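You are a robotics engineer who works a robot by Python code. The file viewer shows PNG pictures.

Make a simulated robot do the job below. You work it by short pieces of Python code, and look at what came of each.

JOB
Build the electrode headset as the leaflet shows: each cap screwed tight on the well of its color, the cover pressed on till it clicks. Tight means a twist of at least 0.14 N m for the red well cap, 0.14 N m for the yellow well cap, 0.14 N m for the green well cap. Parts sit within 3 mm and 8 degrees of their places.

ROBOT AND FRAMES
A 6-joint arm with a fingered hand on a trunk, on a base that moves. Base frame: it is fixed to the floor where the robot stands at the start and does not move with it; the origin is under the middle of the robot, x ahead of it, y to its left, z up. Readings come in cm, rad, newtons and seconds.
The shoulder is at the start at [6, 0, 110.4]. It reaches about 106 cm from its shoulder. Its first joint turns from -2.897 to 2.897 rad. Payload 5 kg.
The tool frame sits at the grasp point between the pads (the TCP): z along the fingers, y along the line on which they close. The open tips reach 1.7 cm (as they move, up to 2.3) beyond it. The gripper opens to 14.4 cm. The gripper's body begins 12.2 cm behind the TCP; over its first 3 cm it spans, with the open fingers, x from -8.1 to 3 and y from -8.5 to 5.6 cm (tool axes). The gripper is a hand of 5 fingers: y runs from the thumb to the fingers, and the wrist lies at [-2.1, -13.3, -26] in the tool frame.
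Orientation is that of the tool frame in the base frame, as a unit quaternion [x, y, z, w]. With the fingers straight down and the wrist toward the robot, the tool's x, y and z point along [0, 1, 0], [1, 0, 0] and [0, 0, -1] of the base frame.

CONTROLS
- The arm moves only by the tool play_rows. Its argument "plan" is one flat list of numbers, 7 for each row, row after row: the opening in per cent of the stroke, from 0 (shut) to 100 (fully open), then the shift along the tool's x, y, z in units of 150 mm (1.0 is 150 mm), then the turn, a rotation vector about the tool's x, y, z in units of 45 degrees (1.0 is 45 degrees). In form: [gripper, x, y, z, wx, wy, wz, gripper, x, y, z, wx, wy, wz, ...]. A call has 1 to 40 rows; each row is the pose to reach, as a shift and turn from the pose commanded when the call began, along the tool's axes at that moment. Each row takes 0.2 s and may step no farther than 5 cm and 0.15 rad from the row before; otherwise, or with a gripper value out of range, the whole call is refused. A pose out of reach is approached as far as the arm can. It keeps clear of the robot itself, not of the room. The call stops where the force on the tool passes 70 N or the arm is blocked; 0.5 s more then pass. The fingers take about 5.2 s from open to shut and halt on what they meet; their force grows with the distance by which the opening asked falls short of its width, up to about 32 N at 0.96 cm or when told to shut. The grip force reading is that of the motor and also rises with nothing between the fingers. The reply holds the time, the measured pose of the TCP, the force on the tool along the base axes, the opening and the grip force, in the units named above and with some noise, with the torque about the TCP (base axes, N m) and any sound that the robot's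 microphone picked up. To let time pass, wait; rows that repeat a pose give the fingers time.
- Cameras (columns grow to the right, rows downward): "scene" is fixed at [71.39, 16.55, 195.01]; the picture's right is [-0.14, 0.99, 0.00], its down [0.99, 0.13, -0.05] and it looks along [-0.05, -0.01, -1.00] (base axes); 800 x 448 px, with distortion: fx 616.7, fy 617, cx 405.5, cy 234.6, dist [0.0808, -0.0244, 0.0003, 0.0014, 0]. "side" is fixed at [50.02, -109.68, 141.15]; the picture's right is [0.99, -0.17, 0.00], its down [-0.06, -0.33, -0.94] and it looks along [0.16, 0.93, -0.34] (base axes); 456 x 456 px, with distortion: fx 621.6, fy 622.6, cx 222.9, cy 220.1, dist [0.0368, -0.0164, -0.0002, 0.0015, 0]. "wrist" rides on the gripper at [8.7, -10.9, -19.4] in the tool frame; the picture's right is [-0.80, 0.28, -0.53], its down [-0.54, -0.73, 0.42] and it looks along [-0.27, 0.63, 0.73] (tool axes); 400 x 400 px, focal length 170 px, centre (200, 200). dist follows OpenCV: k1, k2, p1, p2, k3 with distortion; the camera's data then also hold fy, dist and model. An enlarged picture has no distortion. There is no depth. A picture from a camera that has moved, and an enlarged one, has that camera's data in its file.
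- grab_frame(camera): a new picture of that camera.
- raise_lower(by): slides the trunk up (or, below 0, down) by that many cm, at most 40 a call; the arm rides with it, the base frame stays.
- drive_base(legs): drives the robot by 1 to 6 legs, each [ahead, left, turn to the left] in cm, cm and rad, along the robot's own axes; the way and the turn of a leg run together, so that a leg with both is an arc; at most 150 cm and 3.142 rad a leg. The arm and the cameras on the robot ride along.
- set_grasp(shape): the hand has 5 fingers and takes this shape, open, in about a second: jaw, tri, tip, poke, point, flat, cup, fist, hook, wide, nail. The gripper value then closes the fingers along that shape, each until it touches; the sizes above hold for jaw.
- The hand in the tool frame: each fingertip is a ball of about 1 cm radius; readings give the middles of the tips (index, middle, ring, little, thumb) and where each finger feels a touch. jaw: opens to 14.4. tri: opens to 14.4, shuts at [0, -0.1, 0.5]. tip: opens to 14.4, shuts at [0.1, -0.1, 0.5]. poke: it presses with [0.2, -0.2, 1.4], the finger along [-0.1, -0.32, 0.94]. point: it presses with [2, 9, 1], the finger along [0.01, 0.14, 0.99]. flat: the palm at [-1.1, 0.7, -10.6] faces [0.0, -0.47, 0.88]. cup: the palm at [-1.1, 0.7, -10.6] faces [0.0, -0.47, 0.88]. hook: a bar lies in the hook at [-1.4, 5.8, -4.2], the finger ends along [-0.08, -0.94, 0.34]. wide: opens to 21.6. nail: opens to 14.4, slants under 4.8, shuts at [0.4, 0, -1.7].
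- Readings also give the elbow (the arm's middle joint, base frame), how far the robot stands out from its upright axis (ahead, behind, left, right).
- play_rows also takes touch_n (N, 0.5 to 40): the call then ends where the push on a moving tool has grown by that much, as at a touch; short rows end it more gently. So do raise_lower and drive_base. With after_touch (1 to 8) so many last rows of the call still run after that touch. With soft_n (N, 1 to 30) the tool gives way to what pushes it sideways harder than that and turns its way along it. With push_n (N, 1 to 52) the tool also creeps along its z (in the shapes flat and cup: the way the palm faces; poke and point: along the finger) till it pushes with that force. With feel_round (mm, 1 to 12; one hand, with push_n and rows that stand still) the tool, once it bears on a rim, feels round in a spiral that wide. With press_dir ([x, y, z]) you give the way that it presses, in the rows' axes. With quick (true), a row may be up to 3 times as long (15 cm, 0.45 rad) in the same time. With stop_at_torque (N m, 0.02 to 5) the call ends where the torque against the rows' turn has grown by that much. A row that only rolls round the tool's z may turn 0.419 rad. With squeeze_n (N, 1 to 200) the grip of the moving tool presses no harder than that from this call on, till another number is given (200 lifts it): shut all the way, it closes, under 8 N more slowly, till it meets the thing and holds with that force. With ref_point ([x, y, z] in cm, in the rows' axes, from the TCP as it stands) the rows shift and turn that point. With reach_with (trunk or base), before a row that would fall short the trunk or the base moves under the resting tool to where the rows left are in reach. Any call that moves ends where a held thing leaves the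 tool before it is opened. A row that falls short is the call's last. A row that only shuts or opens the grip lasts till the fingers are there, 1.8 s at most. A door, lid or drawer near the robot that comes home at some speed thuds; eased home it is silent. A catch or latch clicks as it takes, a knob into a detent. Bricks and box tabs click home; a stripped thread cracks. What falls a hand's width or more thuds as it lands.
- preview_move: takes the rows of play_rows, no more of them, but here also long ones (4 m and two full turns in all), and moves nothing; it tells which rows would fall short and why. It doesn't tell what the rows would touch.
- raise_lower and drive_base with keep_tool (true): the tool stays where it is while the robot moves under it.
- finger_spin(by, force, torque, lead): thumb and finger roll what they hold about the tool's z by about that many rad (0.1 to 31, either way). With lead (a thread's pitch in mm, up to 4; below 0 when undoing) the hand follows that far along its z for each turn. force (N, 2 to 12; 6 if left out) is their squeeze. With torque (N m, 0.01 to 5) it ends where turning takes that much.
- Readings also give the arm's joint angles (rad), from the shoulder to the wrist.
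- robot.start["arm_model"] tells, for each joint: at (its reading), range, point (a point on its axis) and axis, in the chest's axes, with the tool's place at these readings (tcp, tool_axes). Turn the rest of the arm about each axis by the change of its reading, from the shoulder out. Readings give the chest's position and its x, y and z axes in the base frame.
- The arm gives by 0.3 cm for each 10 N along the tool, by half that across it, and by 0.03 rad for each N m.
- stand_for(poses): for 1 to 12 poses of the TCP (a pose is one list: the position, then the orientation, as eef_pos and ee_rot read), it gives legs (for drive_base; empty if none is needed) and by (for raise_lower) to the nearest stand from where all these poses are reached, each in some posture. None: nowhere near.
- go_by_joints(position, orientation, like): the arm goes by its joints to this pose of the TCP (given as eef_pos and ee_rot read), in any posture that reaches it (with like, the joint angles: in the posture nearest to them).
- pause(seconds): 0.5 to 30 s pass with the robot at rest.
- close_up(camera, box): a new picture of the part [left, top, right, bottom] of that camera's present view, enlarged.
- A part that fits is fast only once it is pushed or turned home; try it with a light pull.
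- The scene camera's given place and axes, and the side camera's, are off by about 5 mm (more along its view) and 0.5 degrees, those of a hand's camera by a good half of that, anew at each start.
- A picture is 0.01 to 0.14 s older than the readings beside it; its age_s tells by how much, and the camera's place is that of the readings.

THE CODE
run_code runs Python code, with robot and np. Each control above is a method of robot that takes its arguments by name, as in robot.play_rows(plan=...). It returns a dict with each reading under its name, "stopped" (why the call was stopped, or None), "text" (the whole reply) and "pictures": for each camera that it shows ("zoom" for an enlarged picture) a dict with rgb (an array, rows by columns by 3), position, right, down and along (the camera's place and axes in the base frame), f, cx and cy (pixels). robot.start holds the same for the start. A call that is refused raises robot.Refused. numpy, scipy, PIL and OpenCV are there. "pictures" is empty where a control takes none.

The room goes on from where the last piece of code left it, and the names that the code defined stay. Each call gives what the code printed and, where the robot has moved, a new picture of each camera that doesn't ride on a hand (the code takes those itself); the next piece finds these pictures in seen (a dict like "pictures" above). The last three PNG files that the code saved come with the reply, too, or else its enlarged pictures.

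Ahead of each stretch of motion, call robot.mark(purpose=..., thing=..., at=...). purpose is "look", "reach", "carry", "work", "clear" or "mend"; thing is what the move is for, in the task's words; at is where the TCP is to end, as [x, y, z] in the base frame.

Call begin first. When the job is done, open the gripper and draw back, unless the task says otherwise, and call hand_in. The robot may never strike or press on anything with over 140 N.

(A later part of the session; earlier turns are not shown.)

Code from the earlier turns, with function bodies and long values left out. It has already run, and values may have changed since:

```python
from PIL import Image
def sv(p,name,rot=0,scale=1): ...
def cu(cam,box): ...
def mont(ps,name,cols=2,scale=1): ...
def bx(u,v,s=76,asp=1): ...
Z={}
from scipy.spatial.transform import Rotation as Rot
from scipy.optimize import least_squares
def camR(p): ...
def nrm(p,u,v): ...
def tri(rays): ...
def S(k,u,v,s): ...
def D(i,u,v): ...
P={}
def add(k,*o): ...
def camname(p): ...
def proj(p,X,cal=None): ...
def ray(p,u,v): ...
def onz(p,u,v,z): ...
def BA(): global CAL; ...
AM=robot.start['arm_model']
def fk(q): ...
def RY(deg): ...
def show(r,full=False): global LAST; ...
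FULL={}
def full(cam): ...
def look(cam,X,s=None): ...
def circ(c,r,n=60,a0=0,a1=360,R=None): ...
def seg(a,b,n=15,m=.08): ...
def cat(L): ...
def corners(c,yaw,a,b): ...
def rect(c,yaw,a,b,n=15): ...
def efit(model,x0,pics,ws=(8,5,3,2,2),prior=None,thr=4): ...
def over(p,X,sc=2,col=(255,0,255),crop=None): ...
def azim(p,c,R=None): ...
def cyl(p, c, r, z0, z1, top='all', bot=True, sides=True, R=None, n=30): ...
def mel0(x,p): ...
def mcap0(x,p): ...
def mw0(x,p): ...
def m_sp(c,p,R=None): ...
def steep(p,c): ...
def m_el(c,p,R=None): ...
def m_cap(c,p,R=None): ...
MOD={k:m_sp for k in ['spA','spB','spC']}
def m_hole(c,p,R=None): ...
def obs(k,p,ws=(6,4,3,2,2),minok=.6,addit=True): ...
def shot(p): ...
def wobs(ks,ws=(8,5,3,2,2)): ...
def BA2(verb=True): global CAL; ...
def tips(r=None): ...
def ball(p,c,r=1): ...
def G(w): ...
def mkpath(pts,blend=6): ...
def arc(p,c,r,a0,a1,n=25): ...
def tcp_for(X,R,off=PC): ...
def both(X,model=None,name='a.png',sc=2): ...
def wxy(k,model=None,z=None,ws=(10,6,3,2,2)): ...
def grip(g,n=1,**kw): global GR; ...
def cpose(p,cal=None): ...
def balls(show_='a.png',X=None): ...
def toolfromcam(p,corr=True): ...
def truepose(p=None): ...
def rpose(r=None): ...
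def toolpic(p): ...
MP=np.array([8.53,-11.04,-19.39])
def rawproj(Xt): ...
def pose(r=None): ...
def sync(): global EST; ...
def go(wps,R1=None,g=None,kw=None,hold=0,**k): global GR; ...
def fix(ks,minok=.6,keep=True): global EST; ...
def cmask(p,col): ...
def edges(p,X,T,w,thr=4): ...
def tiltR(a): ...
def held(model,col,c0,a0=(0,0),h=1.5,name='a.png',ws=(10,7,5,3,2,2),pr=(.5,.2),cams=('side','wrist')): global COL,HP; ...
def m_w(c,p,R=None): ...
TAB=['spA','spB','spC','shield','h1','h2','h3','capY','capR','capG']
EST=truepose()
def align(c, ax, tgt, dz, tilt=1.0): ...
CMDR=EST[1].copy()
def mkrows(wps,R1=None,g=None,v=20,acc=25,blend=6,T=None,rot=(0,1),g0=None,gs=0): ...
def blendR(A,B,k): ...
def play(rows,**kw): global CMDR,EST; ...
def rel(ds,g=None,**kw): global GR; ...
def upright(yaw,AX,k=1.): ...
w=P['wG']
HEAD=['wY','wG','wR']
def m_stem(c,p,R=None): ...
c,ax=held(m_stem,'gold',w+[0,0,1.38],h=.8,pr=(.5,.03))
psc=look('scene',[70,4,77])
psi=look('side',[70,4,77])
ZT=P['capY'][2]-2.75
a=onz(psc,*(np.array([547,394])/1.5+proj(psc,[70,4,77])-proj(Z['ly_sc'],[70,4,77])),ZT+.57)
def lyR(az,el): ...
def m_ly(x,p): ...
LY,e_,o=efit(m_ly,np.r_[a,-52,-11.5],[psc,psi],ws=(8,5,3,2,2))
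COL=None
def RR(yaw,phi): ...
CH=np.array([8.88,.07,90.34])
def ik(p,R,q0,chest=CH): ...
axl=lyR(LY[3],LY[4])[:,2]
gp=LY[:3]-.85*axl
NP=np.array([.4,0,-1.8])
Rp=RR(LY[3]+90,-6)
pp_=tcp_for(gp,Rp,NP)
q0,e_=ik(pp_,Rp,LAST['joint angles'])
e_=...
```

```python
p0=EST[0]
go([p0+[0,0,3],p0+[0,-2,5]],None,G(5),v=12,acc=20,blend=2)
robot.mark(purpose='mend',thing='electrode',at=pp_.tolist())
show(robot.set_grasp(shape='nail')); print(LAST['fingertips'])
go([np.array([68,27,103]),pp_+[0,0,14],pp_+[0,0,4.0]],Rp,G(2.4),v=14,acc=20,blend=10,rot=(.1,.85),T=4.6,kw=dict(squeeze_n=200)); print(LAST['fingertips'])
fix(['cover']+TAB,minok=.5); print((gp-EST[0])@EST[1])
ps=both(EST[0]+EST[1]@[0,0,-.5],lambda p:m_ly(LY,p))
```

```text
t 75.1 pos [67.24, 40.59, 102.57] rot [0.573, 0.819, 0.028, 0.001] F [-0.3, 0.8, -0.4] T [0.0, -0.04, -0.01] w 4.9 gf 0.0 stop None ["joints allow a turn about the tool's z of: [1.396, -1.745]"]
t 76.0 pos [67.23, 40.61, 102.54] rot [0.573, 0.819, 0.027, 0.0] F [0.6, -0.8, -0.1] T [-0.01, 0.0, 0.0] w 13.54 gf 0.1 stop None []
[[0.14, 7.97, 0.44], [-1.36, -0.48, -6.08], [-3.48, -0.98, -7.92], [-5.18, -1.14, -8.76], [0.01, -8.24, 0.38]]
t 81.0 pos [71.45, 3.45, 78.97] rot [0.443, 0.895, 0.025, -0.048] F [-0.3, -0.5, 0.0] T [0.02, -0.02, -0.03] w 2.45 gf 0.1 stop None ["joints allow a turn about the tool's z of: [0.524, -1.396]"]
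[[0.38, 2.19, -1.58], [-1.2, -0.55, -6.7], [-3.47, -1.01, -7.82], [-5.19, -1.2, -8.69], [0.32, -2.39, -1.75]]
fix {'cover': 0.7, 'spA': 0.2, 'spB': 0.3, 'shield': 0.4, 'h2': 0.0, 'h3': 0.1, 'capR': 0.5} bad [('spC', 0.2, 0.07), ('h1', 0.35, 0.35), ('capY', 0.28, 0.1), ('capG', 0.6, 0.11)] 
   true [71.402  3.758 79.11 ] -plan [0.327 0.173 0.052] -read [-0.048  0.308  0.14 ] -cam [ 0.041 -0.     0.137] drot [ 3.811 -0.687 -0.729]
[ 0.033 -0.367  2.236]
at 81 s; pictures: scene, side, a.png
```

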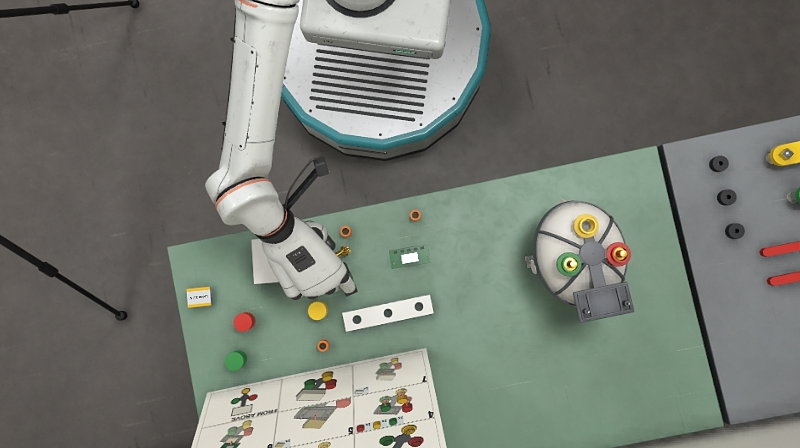

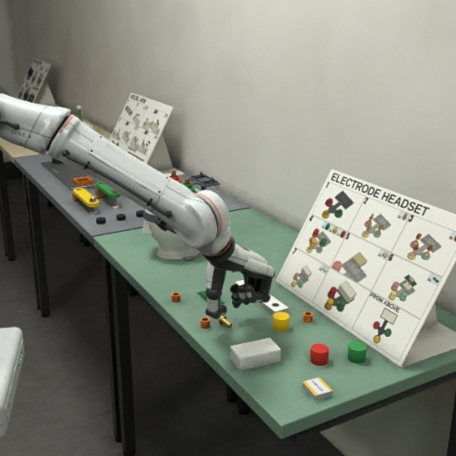

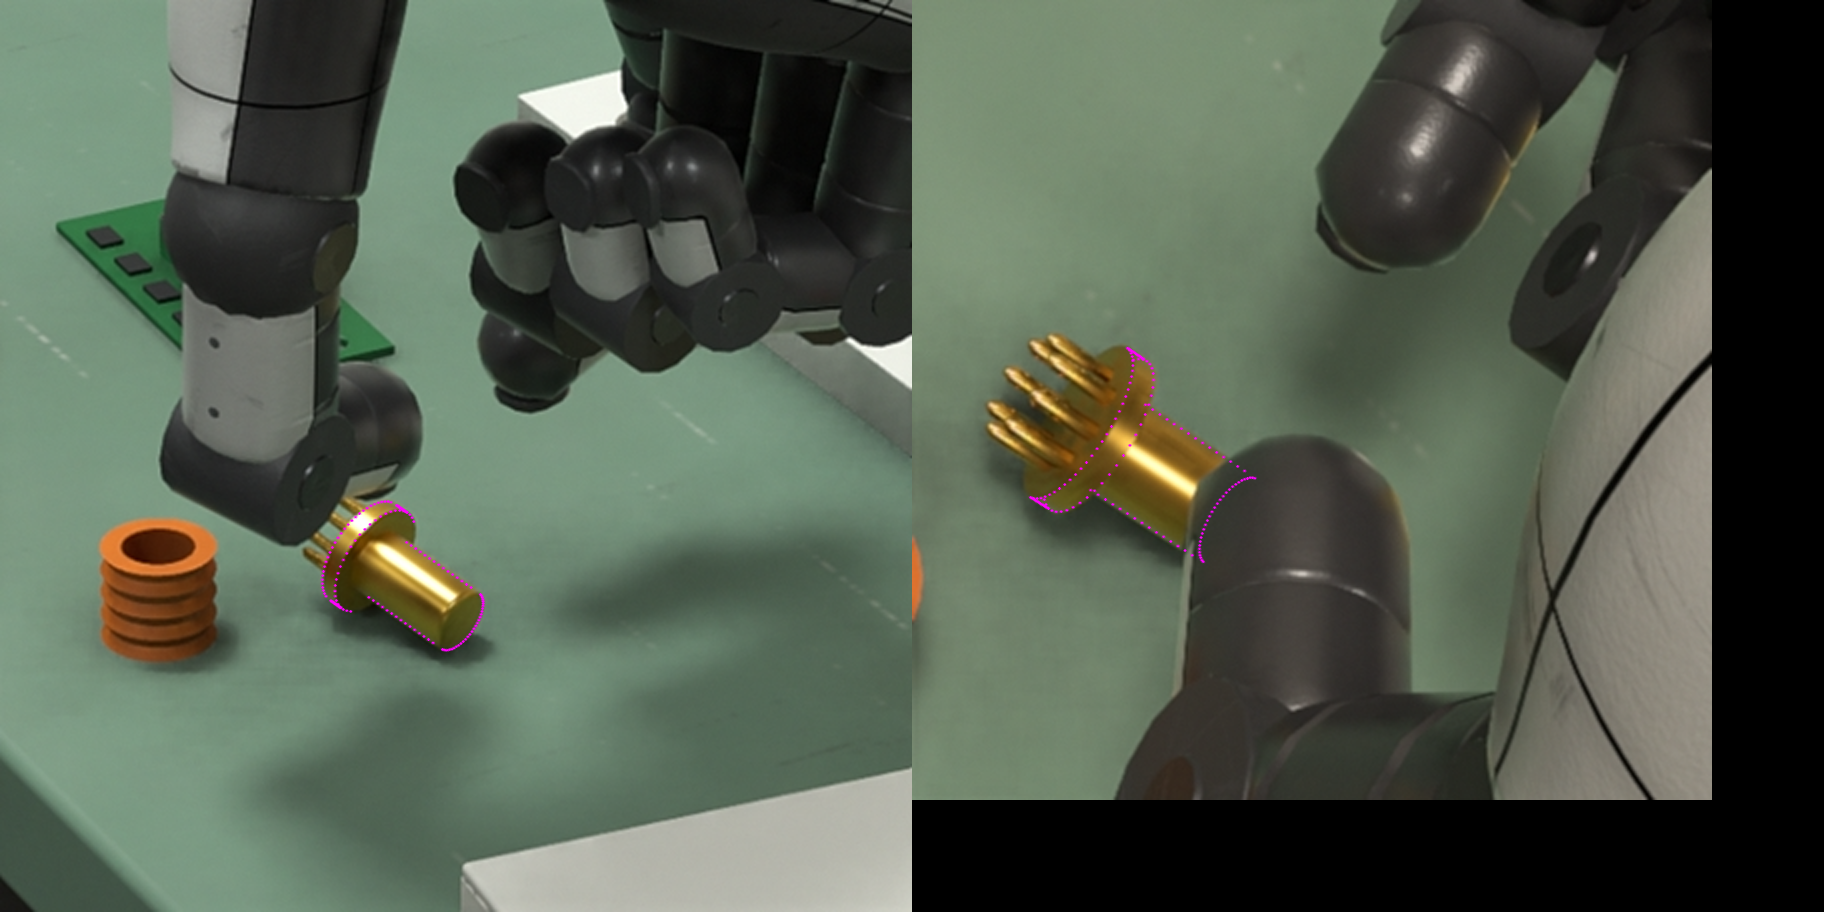

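```python
ps_,pw_=ps
def ballfit(uvs,uvw,r_,sa,wa):
    c0,_=tri([ray(ps_,uvs[0]/2,uvs[1]/2),ray(pw_,(uvw[0]-912)/2,uvw[1]/2)]); m=lambda x,p:arc(p,x,r_,*(sa if p is ps_ else wa))
    x,e,ok=efit(m,c0,[ps_,pw_],ws=(5,3,2,2),prior=np.array([1,1,1.])); print((x-EST[0])@EST[1],x,e,ok); return m,x
A=ballfit((372,415),(1302,545),1.05,(-120,30),(190,350)); B=ballfit((526,350),(1412,175),.95,(60,190),(10,200))
mont([over(p,np.vstack([m(x,p)[0] for m,x in (A,B)]),2) for p in ps],'a.png')
sv(look('side',EST[0]+[1,0,3],110),'b.png',scale=2)
```

```text
[ 0.279 -2.263 -1.885] [69.553  2.446 81.012] 0.233588623283646 0.9
[ 0.367  2.262 -1.767] [73.092  5.269 80.907] 0.35693651971373946 0.98
at 81 s; pictures: a.png, b.png
```

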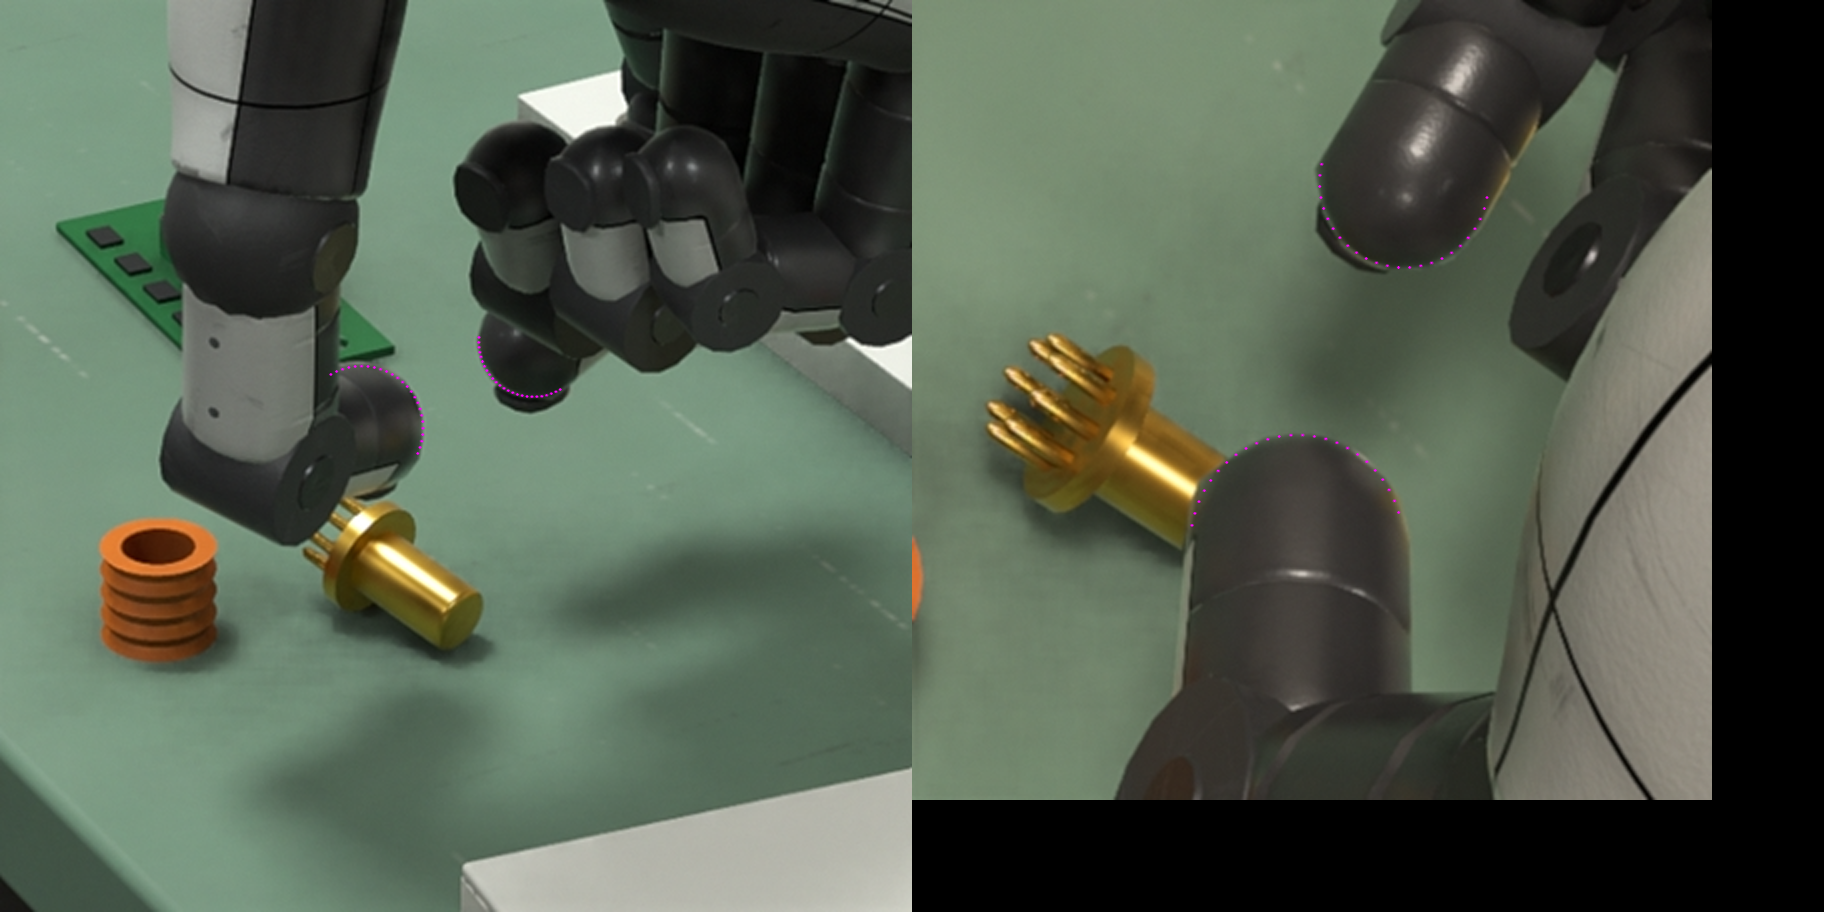

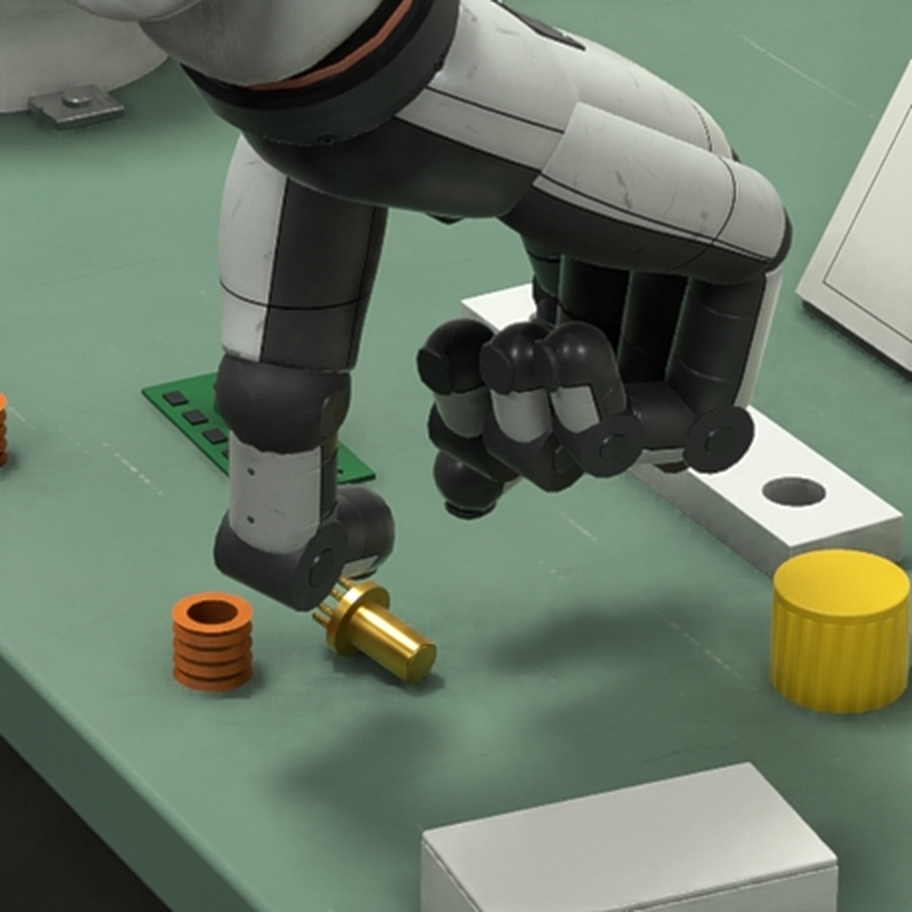

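```python
NP=np.array([.33,.04,-1.83]); Rp=RR(LY[3]+90,-3); gp=LY[:3]-.85*axl
tgt=tcp_for([gp[0],gp[1],ZT+1.1],Rp,NP); d=tgt-EST[0]; print(d); tgt[:2]-=.2*d[:2]
go([tgt+[0,0,2],tgt],Rp,v=2.5,acc=4,blend=1,rot=(0,.6),kw=dict(touch_n=2.5)); print(LAST['fingertips'])
fix(['cover']+TAB,minok=.5); print('stem in tool',(gp-EST[0])@EST[1],'ball height',(EST[0]+EST[1]@NP)[2]-ZT)
ps=both(EST[0]+EST[1]@[0,0,-1.5],lambda p:m_ly(LY,p))
```

```text
[-0.345 -0.216 -3.684]
t 83.4 pos [71.07, 3.23, 75.38] rot [0.444, 0.895, 0.013, -0.026] F [-0.6, 0.4, -0.5] T [0.03, -0.01, 0.03] w 2.45 gf 0.1 stop None ["joints allow a turn about the tool's z of: [0.349, -1.396]"]
[[0.38, 2.19, -1.58], [-1.2, -0.55, -6.7], [-3.49, -1.01, -7.94], [-5.19, -1.2, -8.69], [0.32, -2.39, -1.75]]
numpy/_core/fromnumeric.py:3860: RuntimeWarning: Mean of empty slice.
  return _methods._mean(a, axis=axis, dtype=dtype,
numpy/_core/_methods.py:144: RuntimeWarning: invalid value encountered in scalar divide
  ret = ret.dtype.type(ret / rcount)
fix {'spA': 0.2, 'spB': 0.1, 'shield': 0.5, 'h2': 0.1, 'h3': 0.2} bad [('cover', 0.14, 0.47), ('spC', 0.13, 0.07), ('h1', 0.49, 0.15), ('capY', 0.18, 0.05), ('capR', 0.19, 0.33), ('capG', nan, 0.0)] 
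   true [70.944  3.495 75.461] -plan [-0.181 -0.09   0.036] -read [-0.126  0.265  0.081] -cam [-0.007 -0.036  0.098] drot [ 3.793  1.565 -1.295]
stem in tool [ 0.283  0.159 -1.414] ball height 1.1368175749874467
at 83 s; pictures: scene, side, a.png
```

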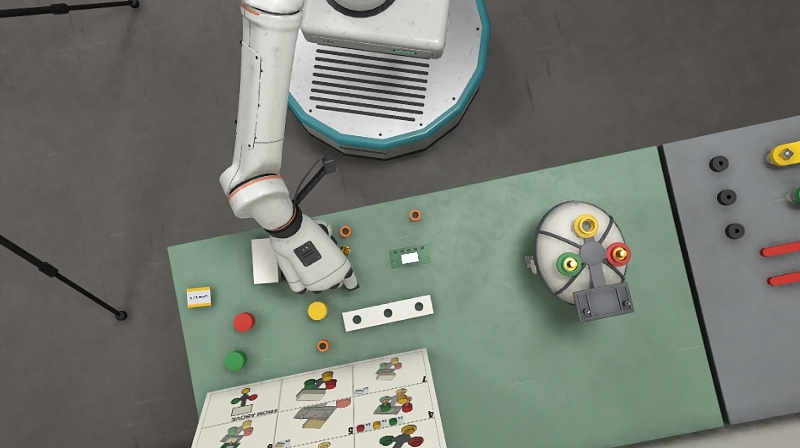

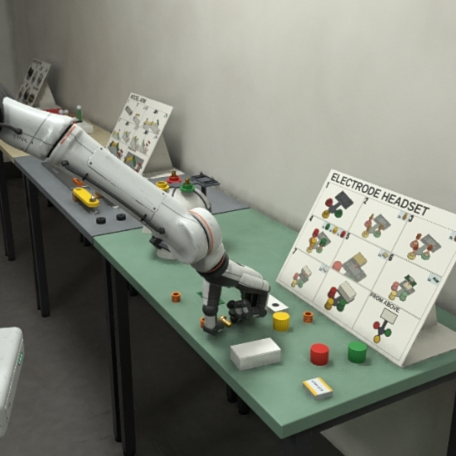

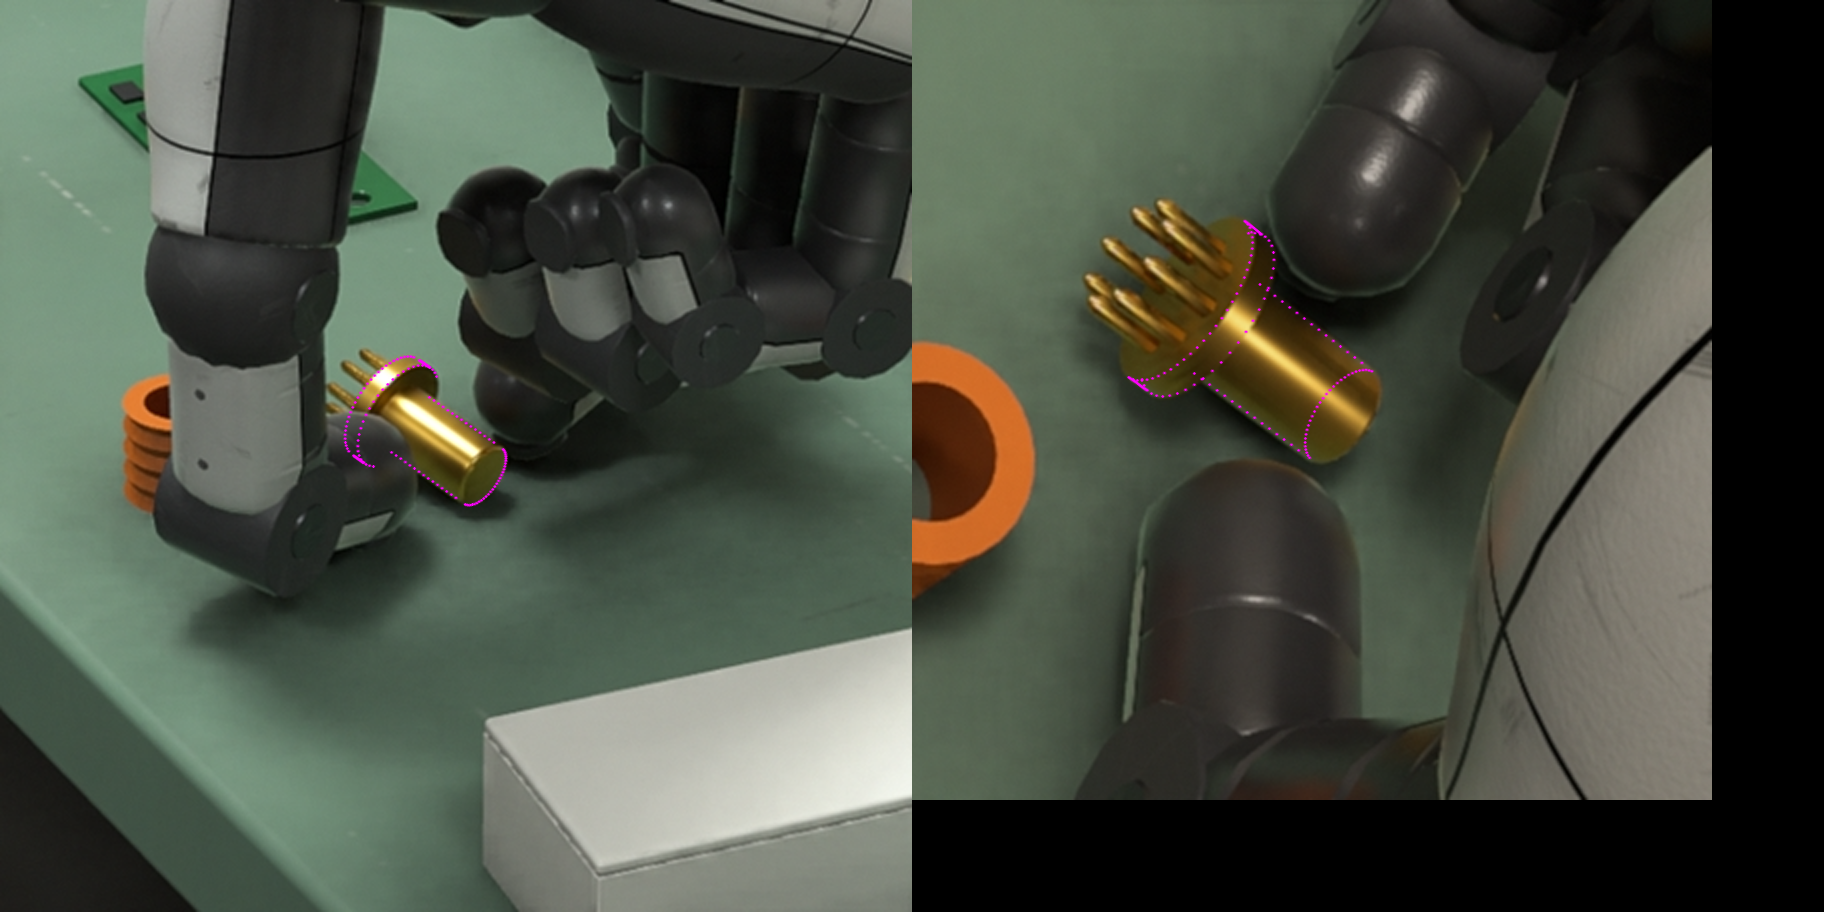

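```python
d=EST[1]@[0,.06,0]+[0,0,-.05]
rel([d,d,d],[G(2.0),G(2.0),0],squeeze_n=5); print(LAST['fingertips'])
fix(['spA','spB','shield','h2','h3'],minok=.5)
ps=both(EST[0]+EST[1]@[0,0,-1.5],lambda p:m_ly(LY,p))
```

```text
t 85.7 pos [71.05, 3.36, 75.35] rot [0.444, 0.895, 0.013, -0.025] F [0.3, 0.1, 0.2] T [-0.03, -0.02, 0.04] w 0.83 gf 5.1 stop None ['mean force: [0.23, -0.05, 0.72]', 'touch: [[0.52, 0.49, -1.23], -, -, -, [0.42, -0.53, -1.67]]', "joints allow a turn about the tool's z of: [0.349, -1.396]"]
[[0.48, 1.32, -1.64], [-1.18, -0.51, -7.69], [-3.51, -1.05, -8.68], [-5.08, -1.03, -9.49], [0.33, -1.52, -1.89]]
fix {'spA': 0.3, 'spB': 0.2, 'shield': 2.1, 'h2': 0.3, 'h3': 0.3} bad [] 
   true [70.913  3.477 75.353] -plan [-0.079 -0.054 -0.059] -read [-0.137  0.117  0.003] -cam [ 0.125 -0.053  0.038] drot [-0.167 -1.138  0.142]
at 86 s; pictures: scene, side, a.png
```

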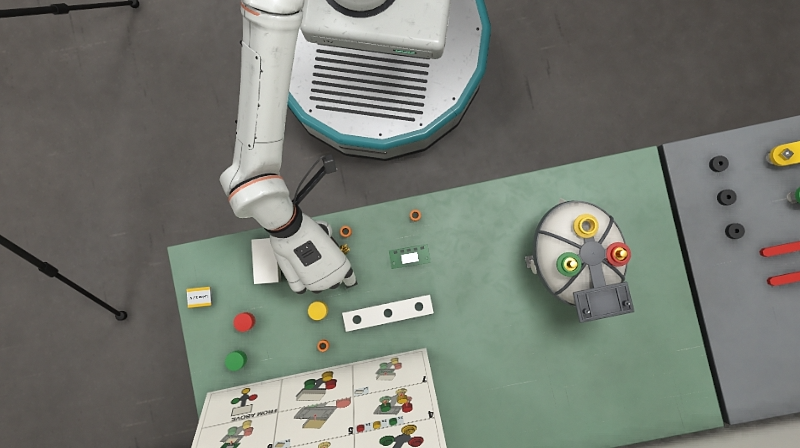

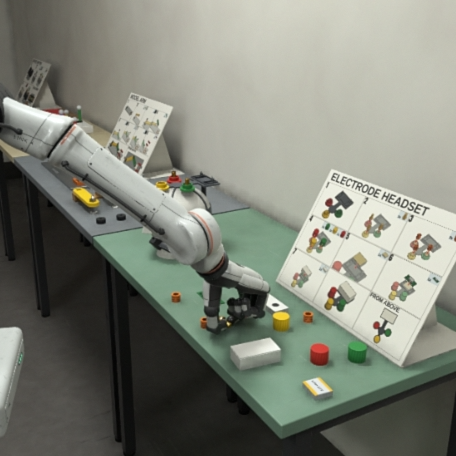

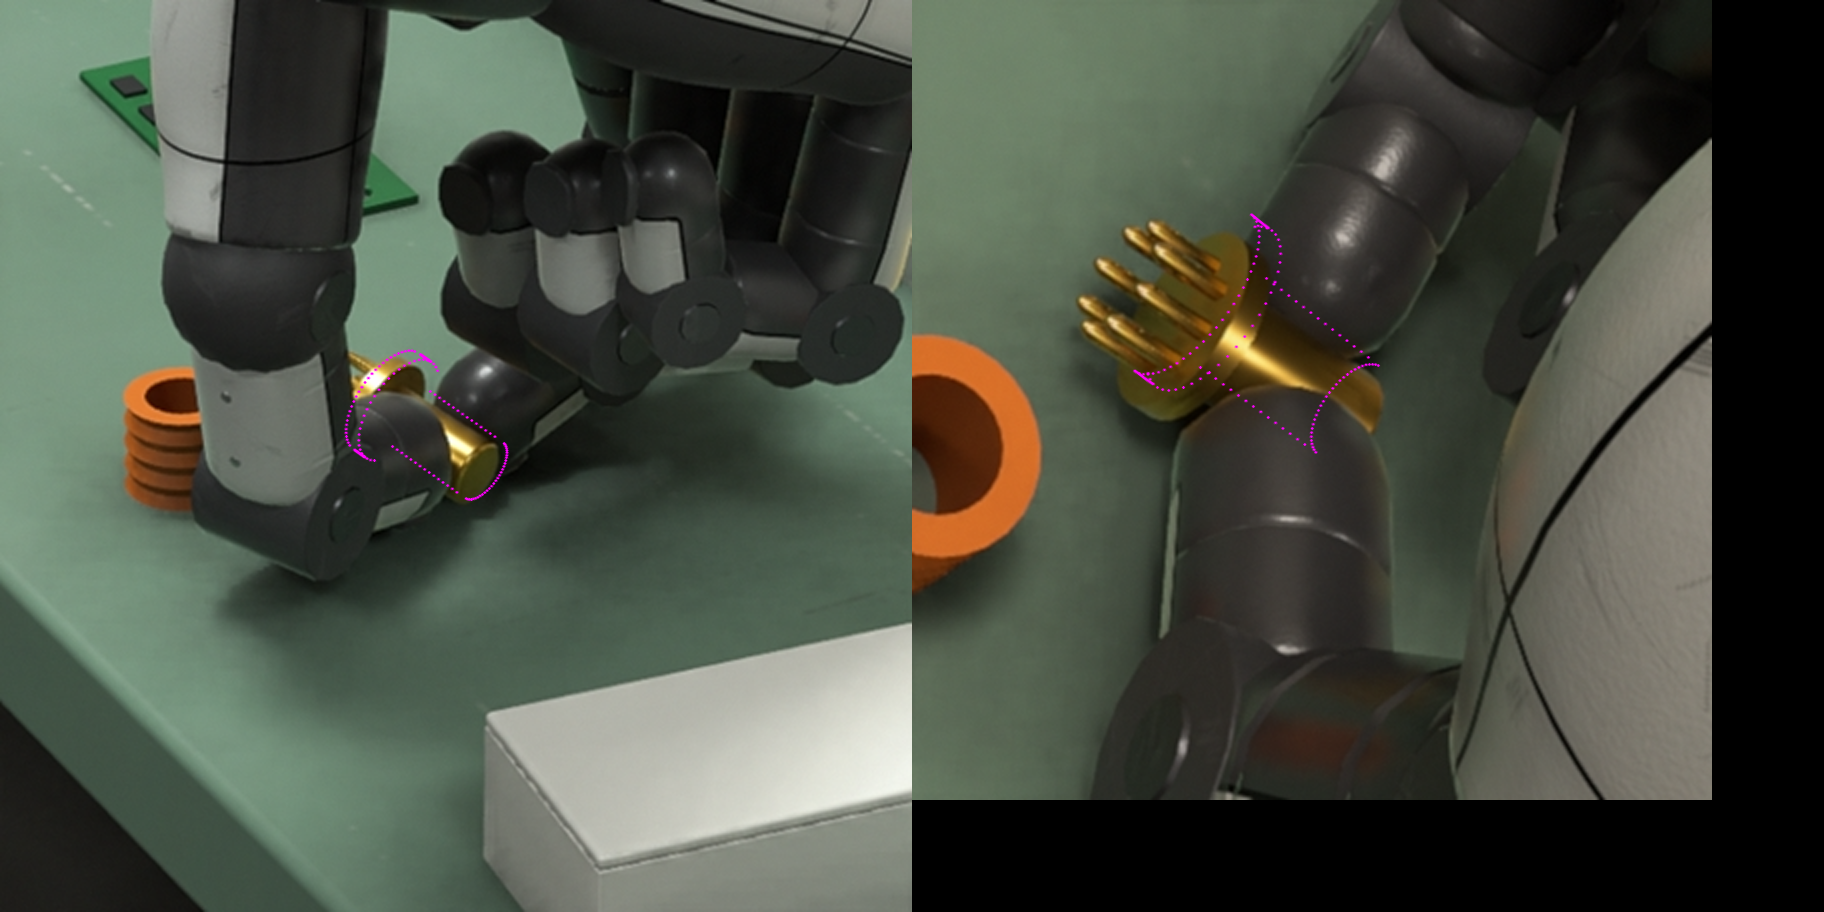

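```python
def m_ly2(x,p):
    R=lyR(x[3],x[4]); c=x[:3]; below=(cpose(p)[0]-c)@R[:,2]<-2.4
    L=[cyl(p,c,.58,-2.0,-.05,'near' if below else 'far',False,R=R),cyl(p,c,1.01,-2.42,-2.11,'near',R=R)]
    if below: L.append(cyl(p,c,1.01,-2.5,-2.42,'far',False,False,R=R))
    return cat(L)
def held_ly(c0,a0):
    global COL
    x0=np.r_[c0,np.degrees(np.arctan2(a0[1],a0[0])),np.degrees(np.arcsin(a0[2]))]; ps=[look(k,c0-1.5*a0) for k in('side','wrist')]
    COL='gold'; x,e_,o=efit(m_ly2,x0,ps,ws=(12,8,5,3,2,2),prior=np.array([.5,.5,.5,10,10]),thr=2.5); COL=None
    mont([over(p,m_ly2(x,p)[0],4,crop=800) for p in ps],'a.png'); a=lyR(x[3],x[4])[:,2]; print(x,e_,o,'tool',(x[:3]-EST[0])@EST[1],a@EST[1]); return x[:3],a
OFF=(LY[:3]+[-.1,-.08,0]-EST[0])@EST[1]; AX=lyR(LY[3]+6,LY[4])[:,2]@EST[1]
robot.mark(purpose='carry',thing='electrode',at=(P['wY']+[1.6,-.6,1.5]).tolist())
go([EST[0]+[0,0,5]],None,v=4,acc=8); print(LAST['fingertips'])
fix(['spA','spB','shield','h2','h3','cover'],minok=.5)
c,ax=held_ly(EST[0]+EST[1]@OFF,EST[1]@AX)
```

```text
t 87.8 pos [71.05, 3.27, 80.33] rot [0.444, 0.895, 0.013, -0.025] F [0.3, 0.8, -1.0] T [0.0, -0.02, 0.0] w 0.58 gf 4.8 stop None ['touch: [[0.53, 0.46, -1.4], -, -, -, [0.49, -0.6, -1.46]]', "joints allow a turn about the tool's z of: [0.349, -1.396]"]
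[[0.48, 1.32, -1.64], [-1.21, -0.48, -8.1], [-3.6, -0.84, -9.08], [-5.26, -0.8, -9.86], [0.3, -1.44, -1.76]]
fix {'spA': 0.2, 'spB': 0.2, 'shield': 0.1, 'h2': 0.2, 'h3': 0.2, 'cover': 0.3} bad [] 
   true [70.983  3.556 80.356] -plan [0.07  0.079 0.003] -read [-0.067  0.286  0.026] -cam [-0.15  -0.125  0.072] drot [-1.028 -0.735 -0.386]
[ 71.35    3.087  81.58  -49.375 -10.776] 0.19866339324717033 0.49393939393939396 tool [-0.528  0.011 -1.254] [-0.989  0.059  0.134]
at 88 s; pictures: scene, side, a.png
```

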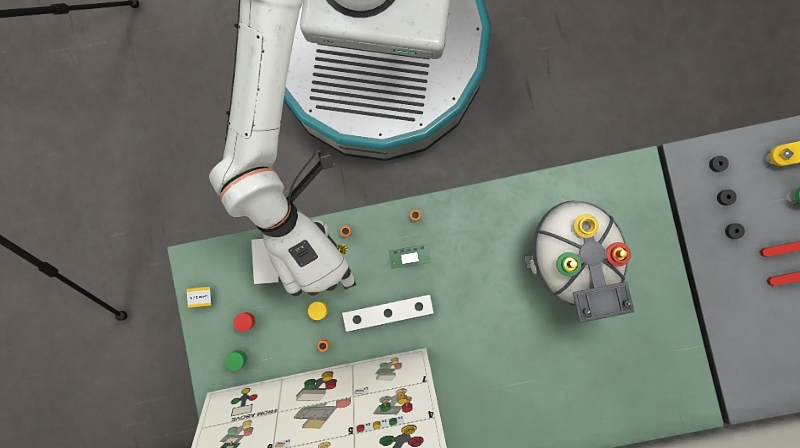

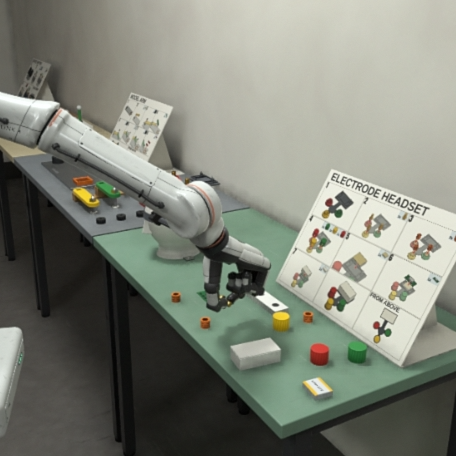

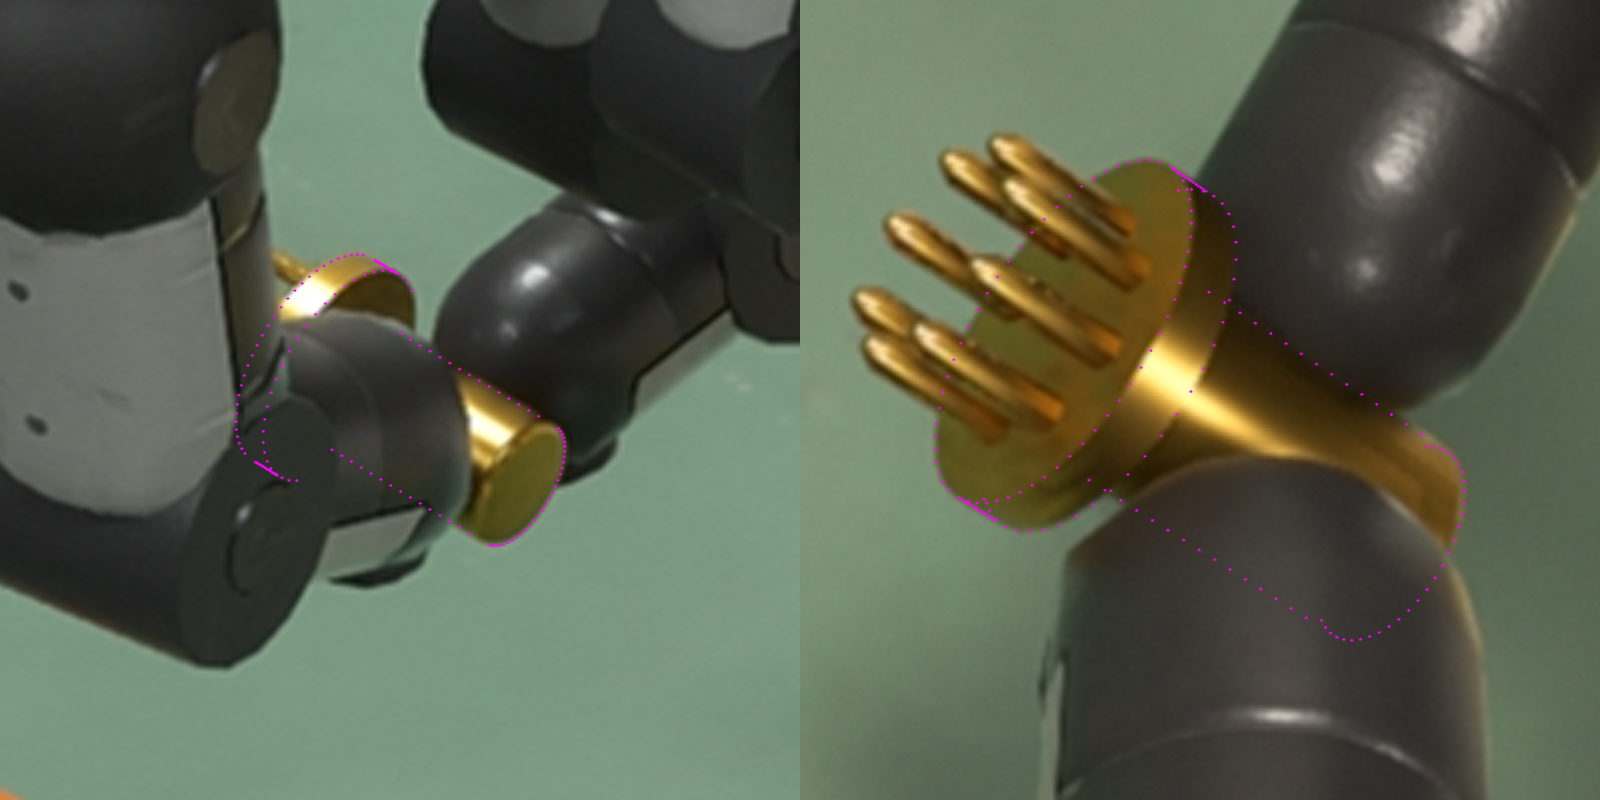

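```python
OFF=(c-EST[0])@EST[1]; AX=ax@EST[1]
def uprightR(R,AX,k=1.):
    a=R@AX; rv=np.cross(a,[0,0,1.]); return Rot.from_rotvec(rv/np.linalg.norm(rv)*np.arccos(a[2])*k).as_matrix()@R
R=uprightR(RR(68,97),AX); w=P['wY']; hov=tcp_for(w+[0,0,3.3+1.5],R,OFF); p0=EST[0]
rows=mkrows([p0+[0,0,14],np.array([65,27,106]),hov+[0,0,5.5],hov],R,0,v=16,acc=18,blend=9,rot=(.1,.88))
print(len(rows),robot.preview_move(plan=[float(x) for x in rows.ravel()])['text'])
HC=np.array([64.9,46.2,86.5]); q=np.array(LAST['joint angles'])
for r_ in rows[::2].tolist()+[rows[-1]]:
    r_=np.array(r_); p=p0+CMDR@r_[1:4]*15; Ru=CMDR@Rot.from_rotvec(r_[4:]*np.pi/4).as_matrix(); q,e_=ik(p,Ru,q)
    print(p.round(0),'cam',(p+Ru@MP).round(0),[round(np.linalg.norm(p+Ru@np.array(v)-HC)-9,1) for v in (MP,[3.4,-5,-12],[3.4,3,-10],[2,-6,-6],[2,6,-5])],q.round(2))
```

```text
24 every row is in reach
fingertips at the last pose, as now bent (base frame): [[61.2, 45.9, 99.8], [54.3, 46.8, 100.4], [52.9, 46.8, 102.7], [52.0, 47.1, 104.1], [59.9, 43.4, 99.8]]
[71.  4. 81.] cam [ 58.   3. 101.] [np.float64(37.2), np.float64(35.0), np.float64(30.4), np.float64(35.9), np.float64(29.9)] [ 0.15  0.2   0.    1.9   0.54  0.86 -1.51]
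[71.  4. 83.] cam [ 58.   3. 103.] [np.float64(38.0), np.float64(35.4), np.float64(30.8), np.float64(36.0), np.float64(29.9)] [ 0.15  0.17  0.    1.87  0.48  0.91 -1.46]
[71.  4. 89.] cam [ 56.   4. 107.] [np.float64(39.0), np.float64(35.9), np.float64(31.1), np.float64(36.1), np.float64(29.8)] [ 0.13  0.08  0.    1.86  0.4   0.92 -1.41]
[70.  6. 94.] cam [ 52.   8. 110.] [np.float64(37.5), np.float64(34.1), np.float64(29.1), np.float64(34.4), np.float64(27.8)] [ 0.01 -0.1   0.    1.94  0.32  0.75 -1.32]
[69. 11. 98.] cam [ 48.  14. 110.] [np.float64(34.2), np.float64(30.5), np.float64(25.2), np.float64(30.8), np.float64(23.9)] [-0.18 -0.24  0.    2.04  0.06  0.53 -1.02]
[ 68.  16. 101.] cam [ 45.  19. 108.] [np.float64(30.6), np.float64(26.4), np.float64(21.0), np.float64(26.8), np.float64(19.7)] [-0.43 -0.32  0.    2.13 -0.67  0.4  -0.31]
[ 66.  22. 103.] cam [ 43.  24. 106.] [np.float64(27.5), np.float64(23.0), np.float64(17.6), np.float64(23.2), np.float64(16.3)] [-0.67 -0.32  0.    2.17 -1.46  0.55  0.29]
[ 65.  27. 105.] cam [ 41.  29. 103.] [np.float64(24.3), np.float64(19.6), np.float64(14.5), np.float64(19.6), np.float64(13.3)] [-0.87 -0.24  0.    2.18 -1.91  0.8   0.48]
[ 64.  33. 106.] cam [41. 33. 99.] [np.float64(20.8), np.float64(16.0), np.float64(11.6), np.float64(16.0), np.float64(10.7)] [-1.01 -0.11  0.    2.17 -2.23  1.05  0.5 ]
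[ 63.  40. 106.] cam [42. 37. 95.] [np.float64(17.1), np.float64(12.5), np.float64(9.0), np.float64(12.3), np.float64(8.7)] [-1.1   0.07  0.    2.13 -2.49  1.28  0.45]
[ 62.  44. 104.] cam [42. 41. 92.] [np.float64(15.4), np.float64(10.2), np.float64(7.7), np.float64(9.0), np.float64(7.3)] [-1.16  0.21  0.    2.05 -2.54  1.38  0.43]
[ 62.  44. 101.] cam [42. 41. 89.] [np.float64(15.0), np.float64(8.7), np.float64(6.0), np.float64(7.0), np.float64(5.1)] [-1.16  0.26  0.    2.06 -2.57  1.43  0.46]
[ 62.  44. 101.] cam [42. 41. 89.] [np.float64(14.9), np.float64(8.6), np.float64(5.8), np.float64(6.8), np.float64(4.9)] [-1.16  0.26  0.    2.06 -2.58  1.43  0.47]
at 88 s; pictures: scene, side
```

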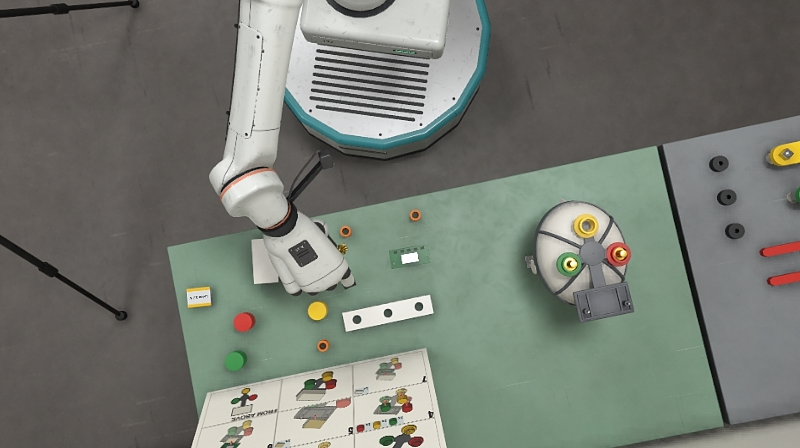

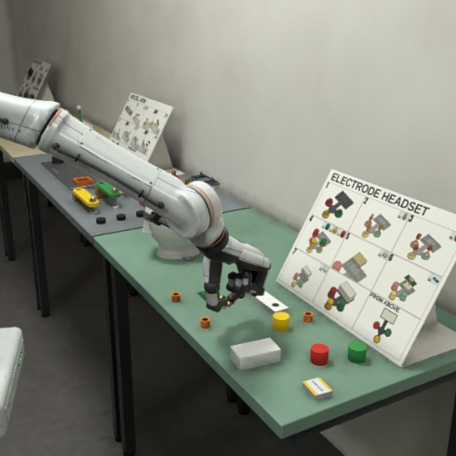

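```python
go([p0+[0,0,14],np.array([65,27,106]),hov+[0,0,5.5],hov],R,v=16,acc=18,blend=9,rot=(.1,.88),T=6.2); print(LAST['fingertips'],LAST['joint angles'])
full('wrist'); sv(FULL['wrist'],'b.png',scale=2)
c=EST[0]+EST[1]@OFF
ps=[look(k,w+[0,0,2]) for k in ('side','wrist','scene')]
mont([over(p,np.vstack([m_el(c,p)[0],m_w(w,p)[0]]),3,crop=700) for p in ps],'a.png',3)
```

```text
t 94.4 pos [62.19, 44.15, 100.46] rot [0.145, 0.641, -0.125, 0.743] F [-0.2, -0.7, -0.1] T [0.0, 0.02, -0.02] w 0.58 gf 5.5 stop None ['touch: [[0.47, 0.5, -1.35], -, -, -, [0.38, -0.56, -1.59]]', "joints allow a turn about the tool's z of: [0.349, -2.443]"]
[[0.48, 1.32, -1.64], [-1.21, -0.48, -8.1], [-3.6, -0.84, -9.08], [-5.26, -0.8, -9.86], [0.3, -1.44, -1.76]] [-1.157, 0.253, 0.0, 2.075, -2.587, 1.431, 0.475]
at 94 s; pictures: scene, side, b.png
```

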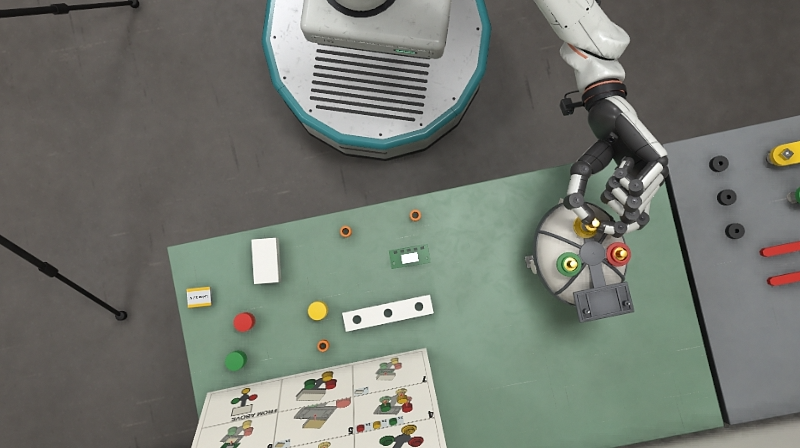

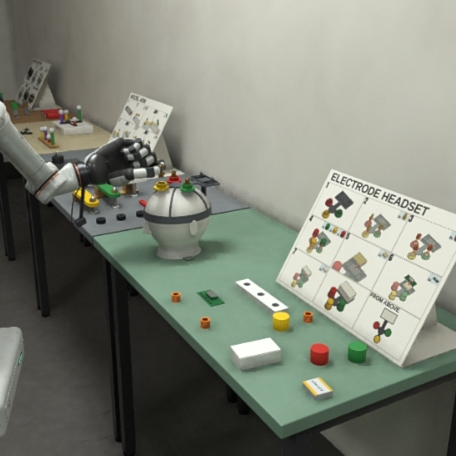

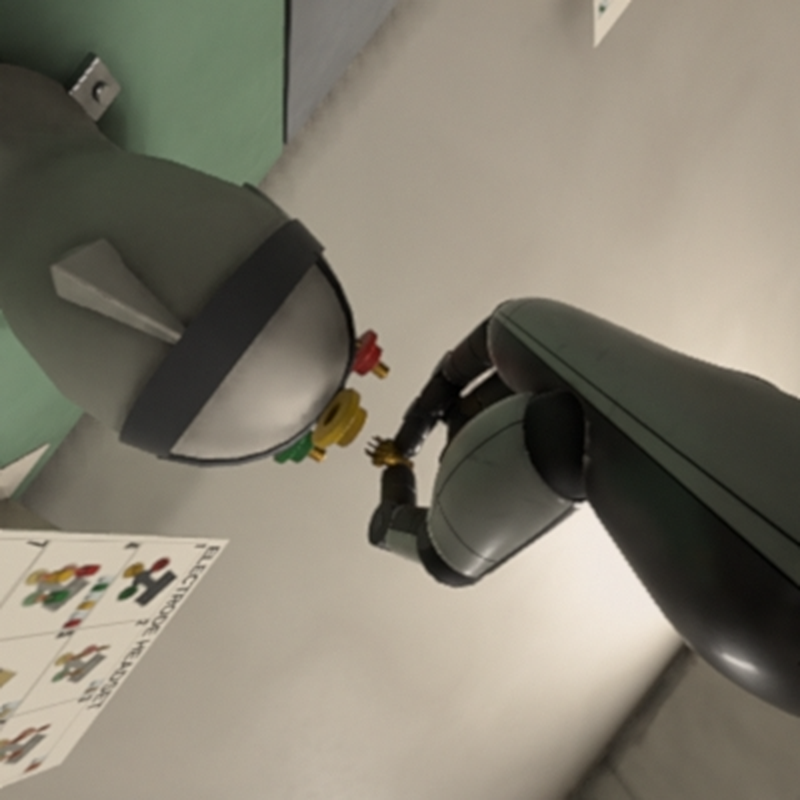

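```python
def m_wb(c,p,R=None):   # a well seen from below
    return cat([cyl(p,c,1.344,-.6,-.05,'near',False,True),cyl(p,c,1.943,-1.54,-1.09,'near',False,True),cyl(p,c,1.943,-1.6,-1.54,'far',False,False)])
for k in HEAD: P[k+'b']=P[k]; MOD[k+'b']=m_wb
sync(); fix([k+'b' for k in HEAD],minok=.3,keep=False)
def m_el3(c,p,R=None):
    if camname(p)=='wrist': return cat([cyl(p,c,.58,-2.0,-.05,'near',False,R=R),cyl(p,c,1.01,-2.42,-2.11,'near',R=R),cyl(p,c,1.01,-2.5,-2.42,'far',False,False,R=R)])
    if camname(p)=='scene': return cat([cyl(p,c,.58,-2.0,-.03,'all',False,False,R=R),cyl(p,c,1.01,-2.42,-2.11,'far',True,False,R=R)])
    return m_el(c,p,R)
C3=('side','wrist','scene')
c,ax=held(m_el3,'gold',EST[0]+EST[1]@OFF,cams=C3,name='h.png'); t,R=align(c,ax,w,2.42)
Image.open('h.png').resize((1800,600)).save('a.png'); import os; os.remove('h.png')
```

```text
fix {'wYb': 0.2, 'wGb': 0.4, 'wRb': 0.5} bad [] 
   true [ 62.184  44.121 100.516] -plan [ 0.023 -0.041  0.14 ] -read [-0.006 -0.029  0.056] -cam [ 0.052 -0.052  0.224] drot [ 1.185 -2.913  3.061]
top [ 61.001  44.59  100.873] lean deg [ 0.416 -0.336] e 0.23 0.47 | tool [-0.53   0.021 -1.21 ] [-0.988  0.054  0.148]
ref [60.984 44.604 98.453] to go [-0.011  0.22  -2.349]
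at 94 s; pictures: a.png
```

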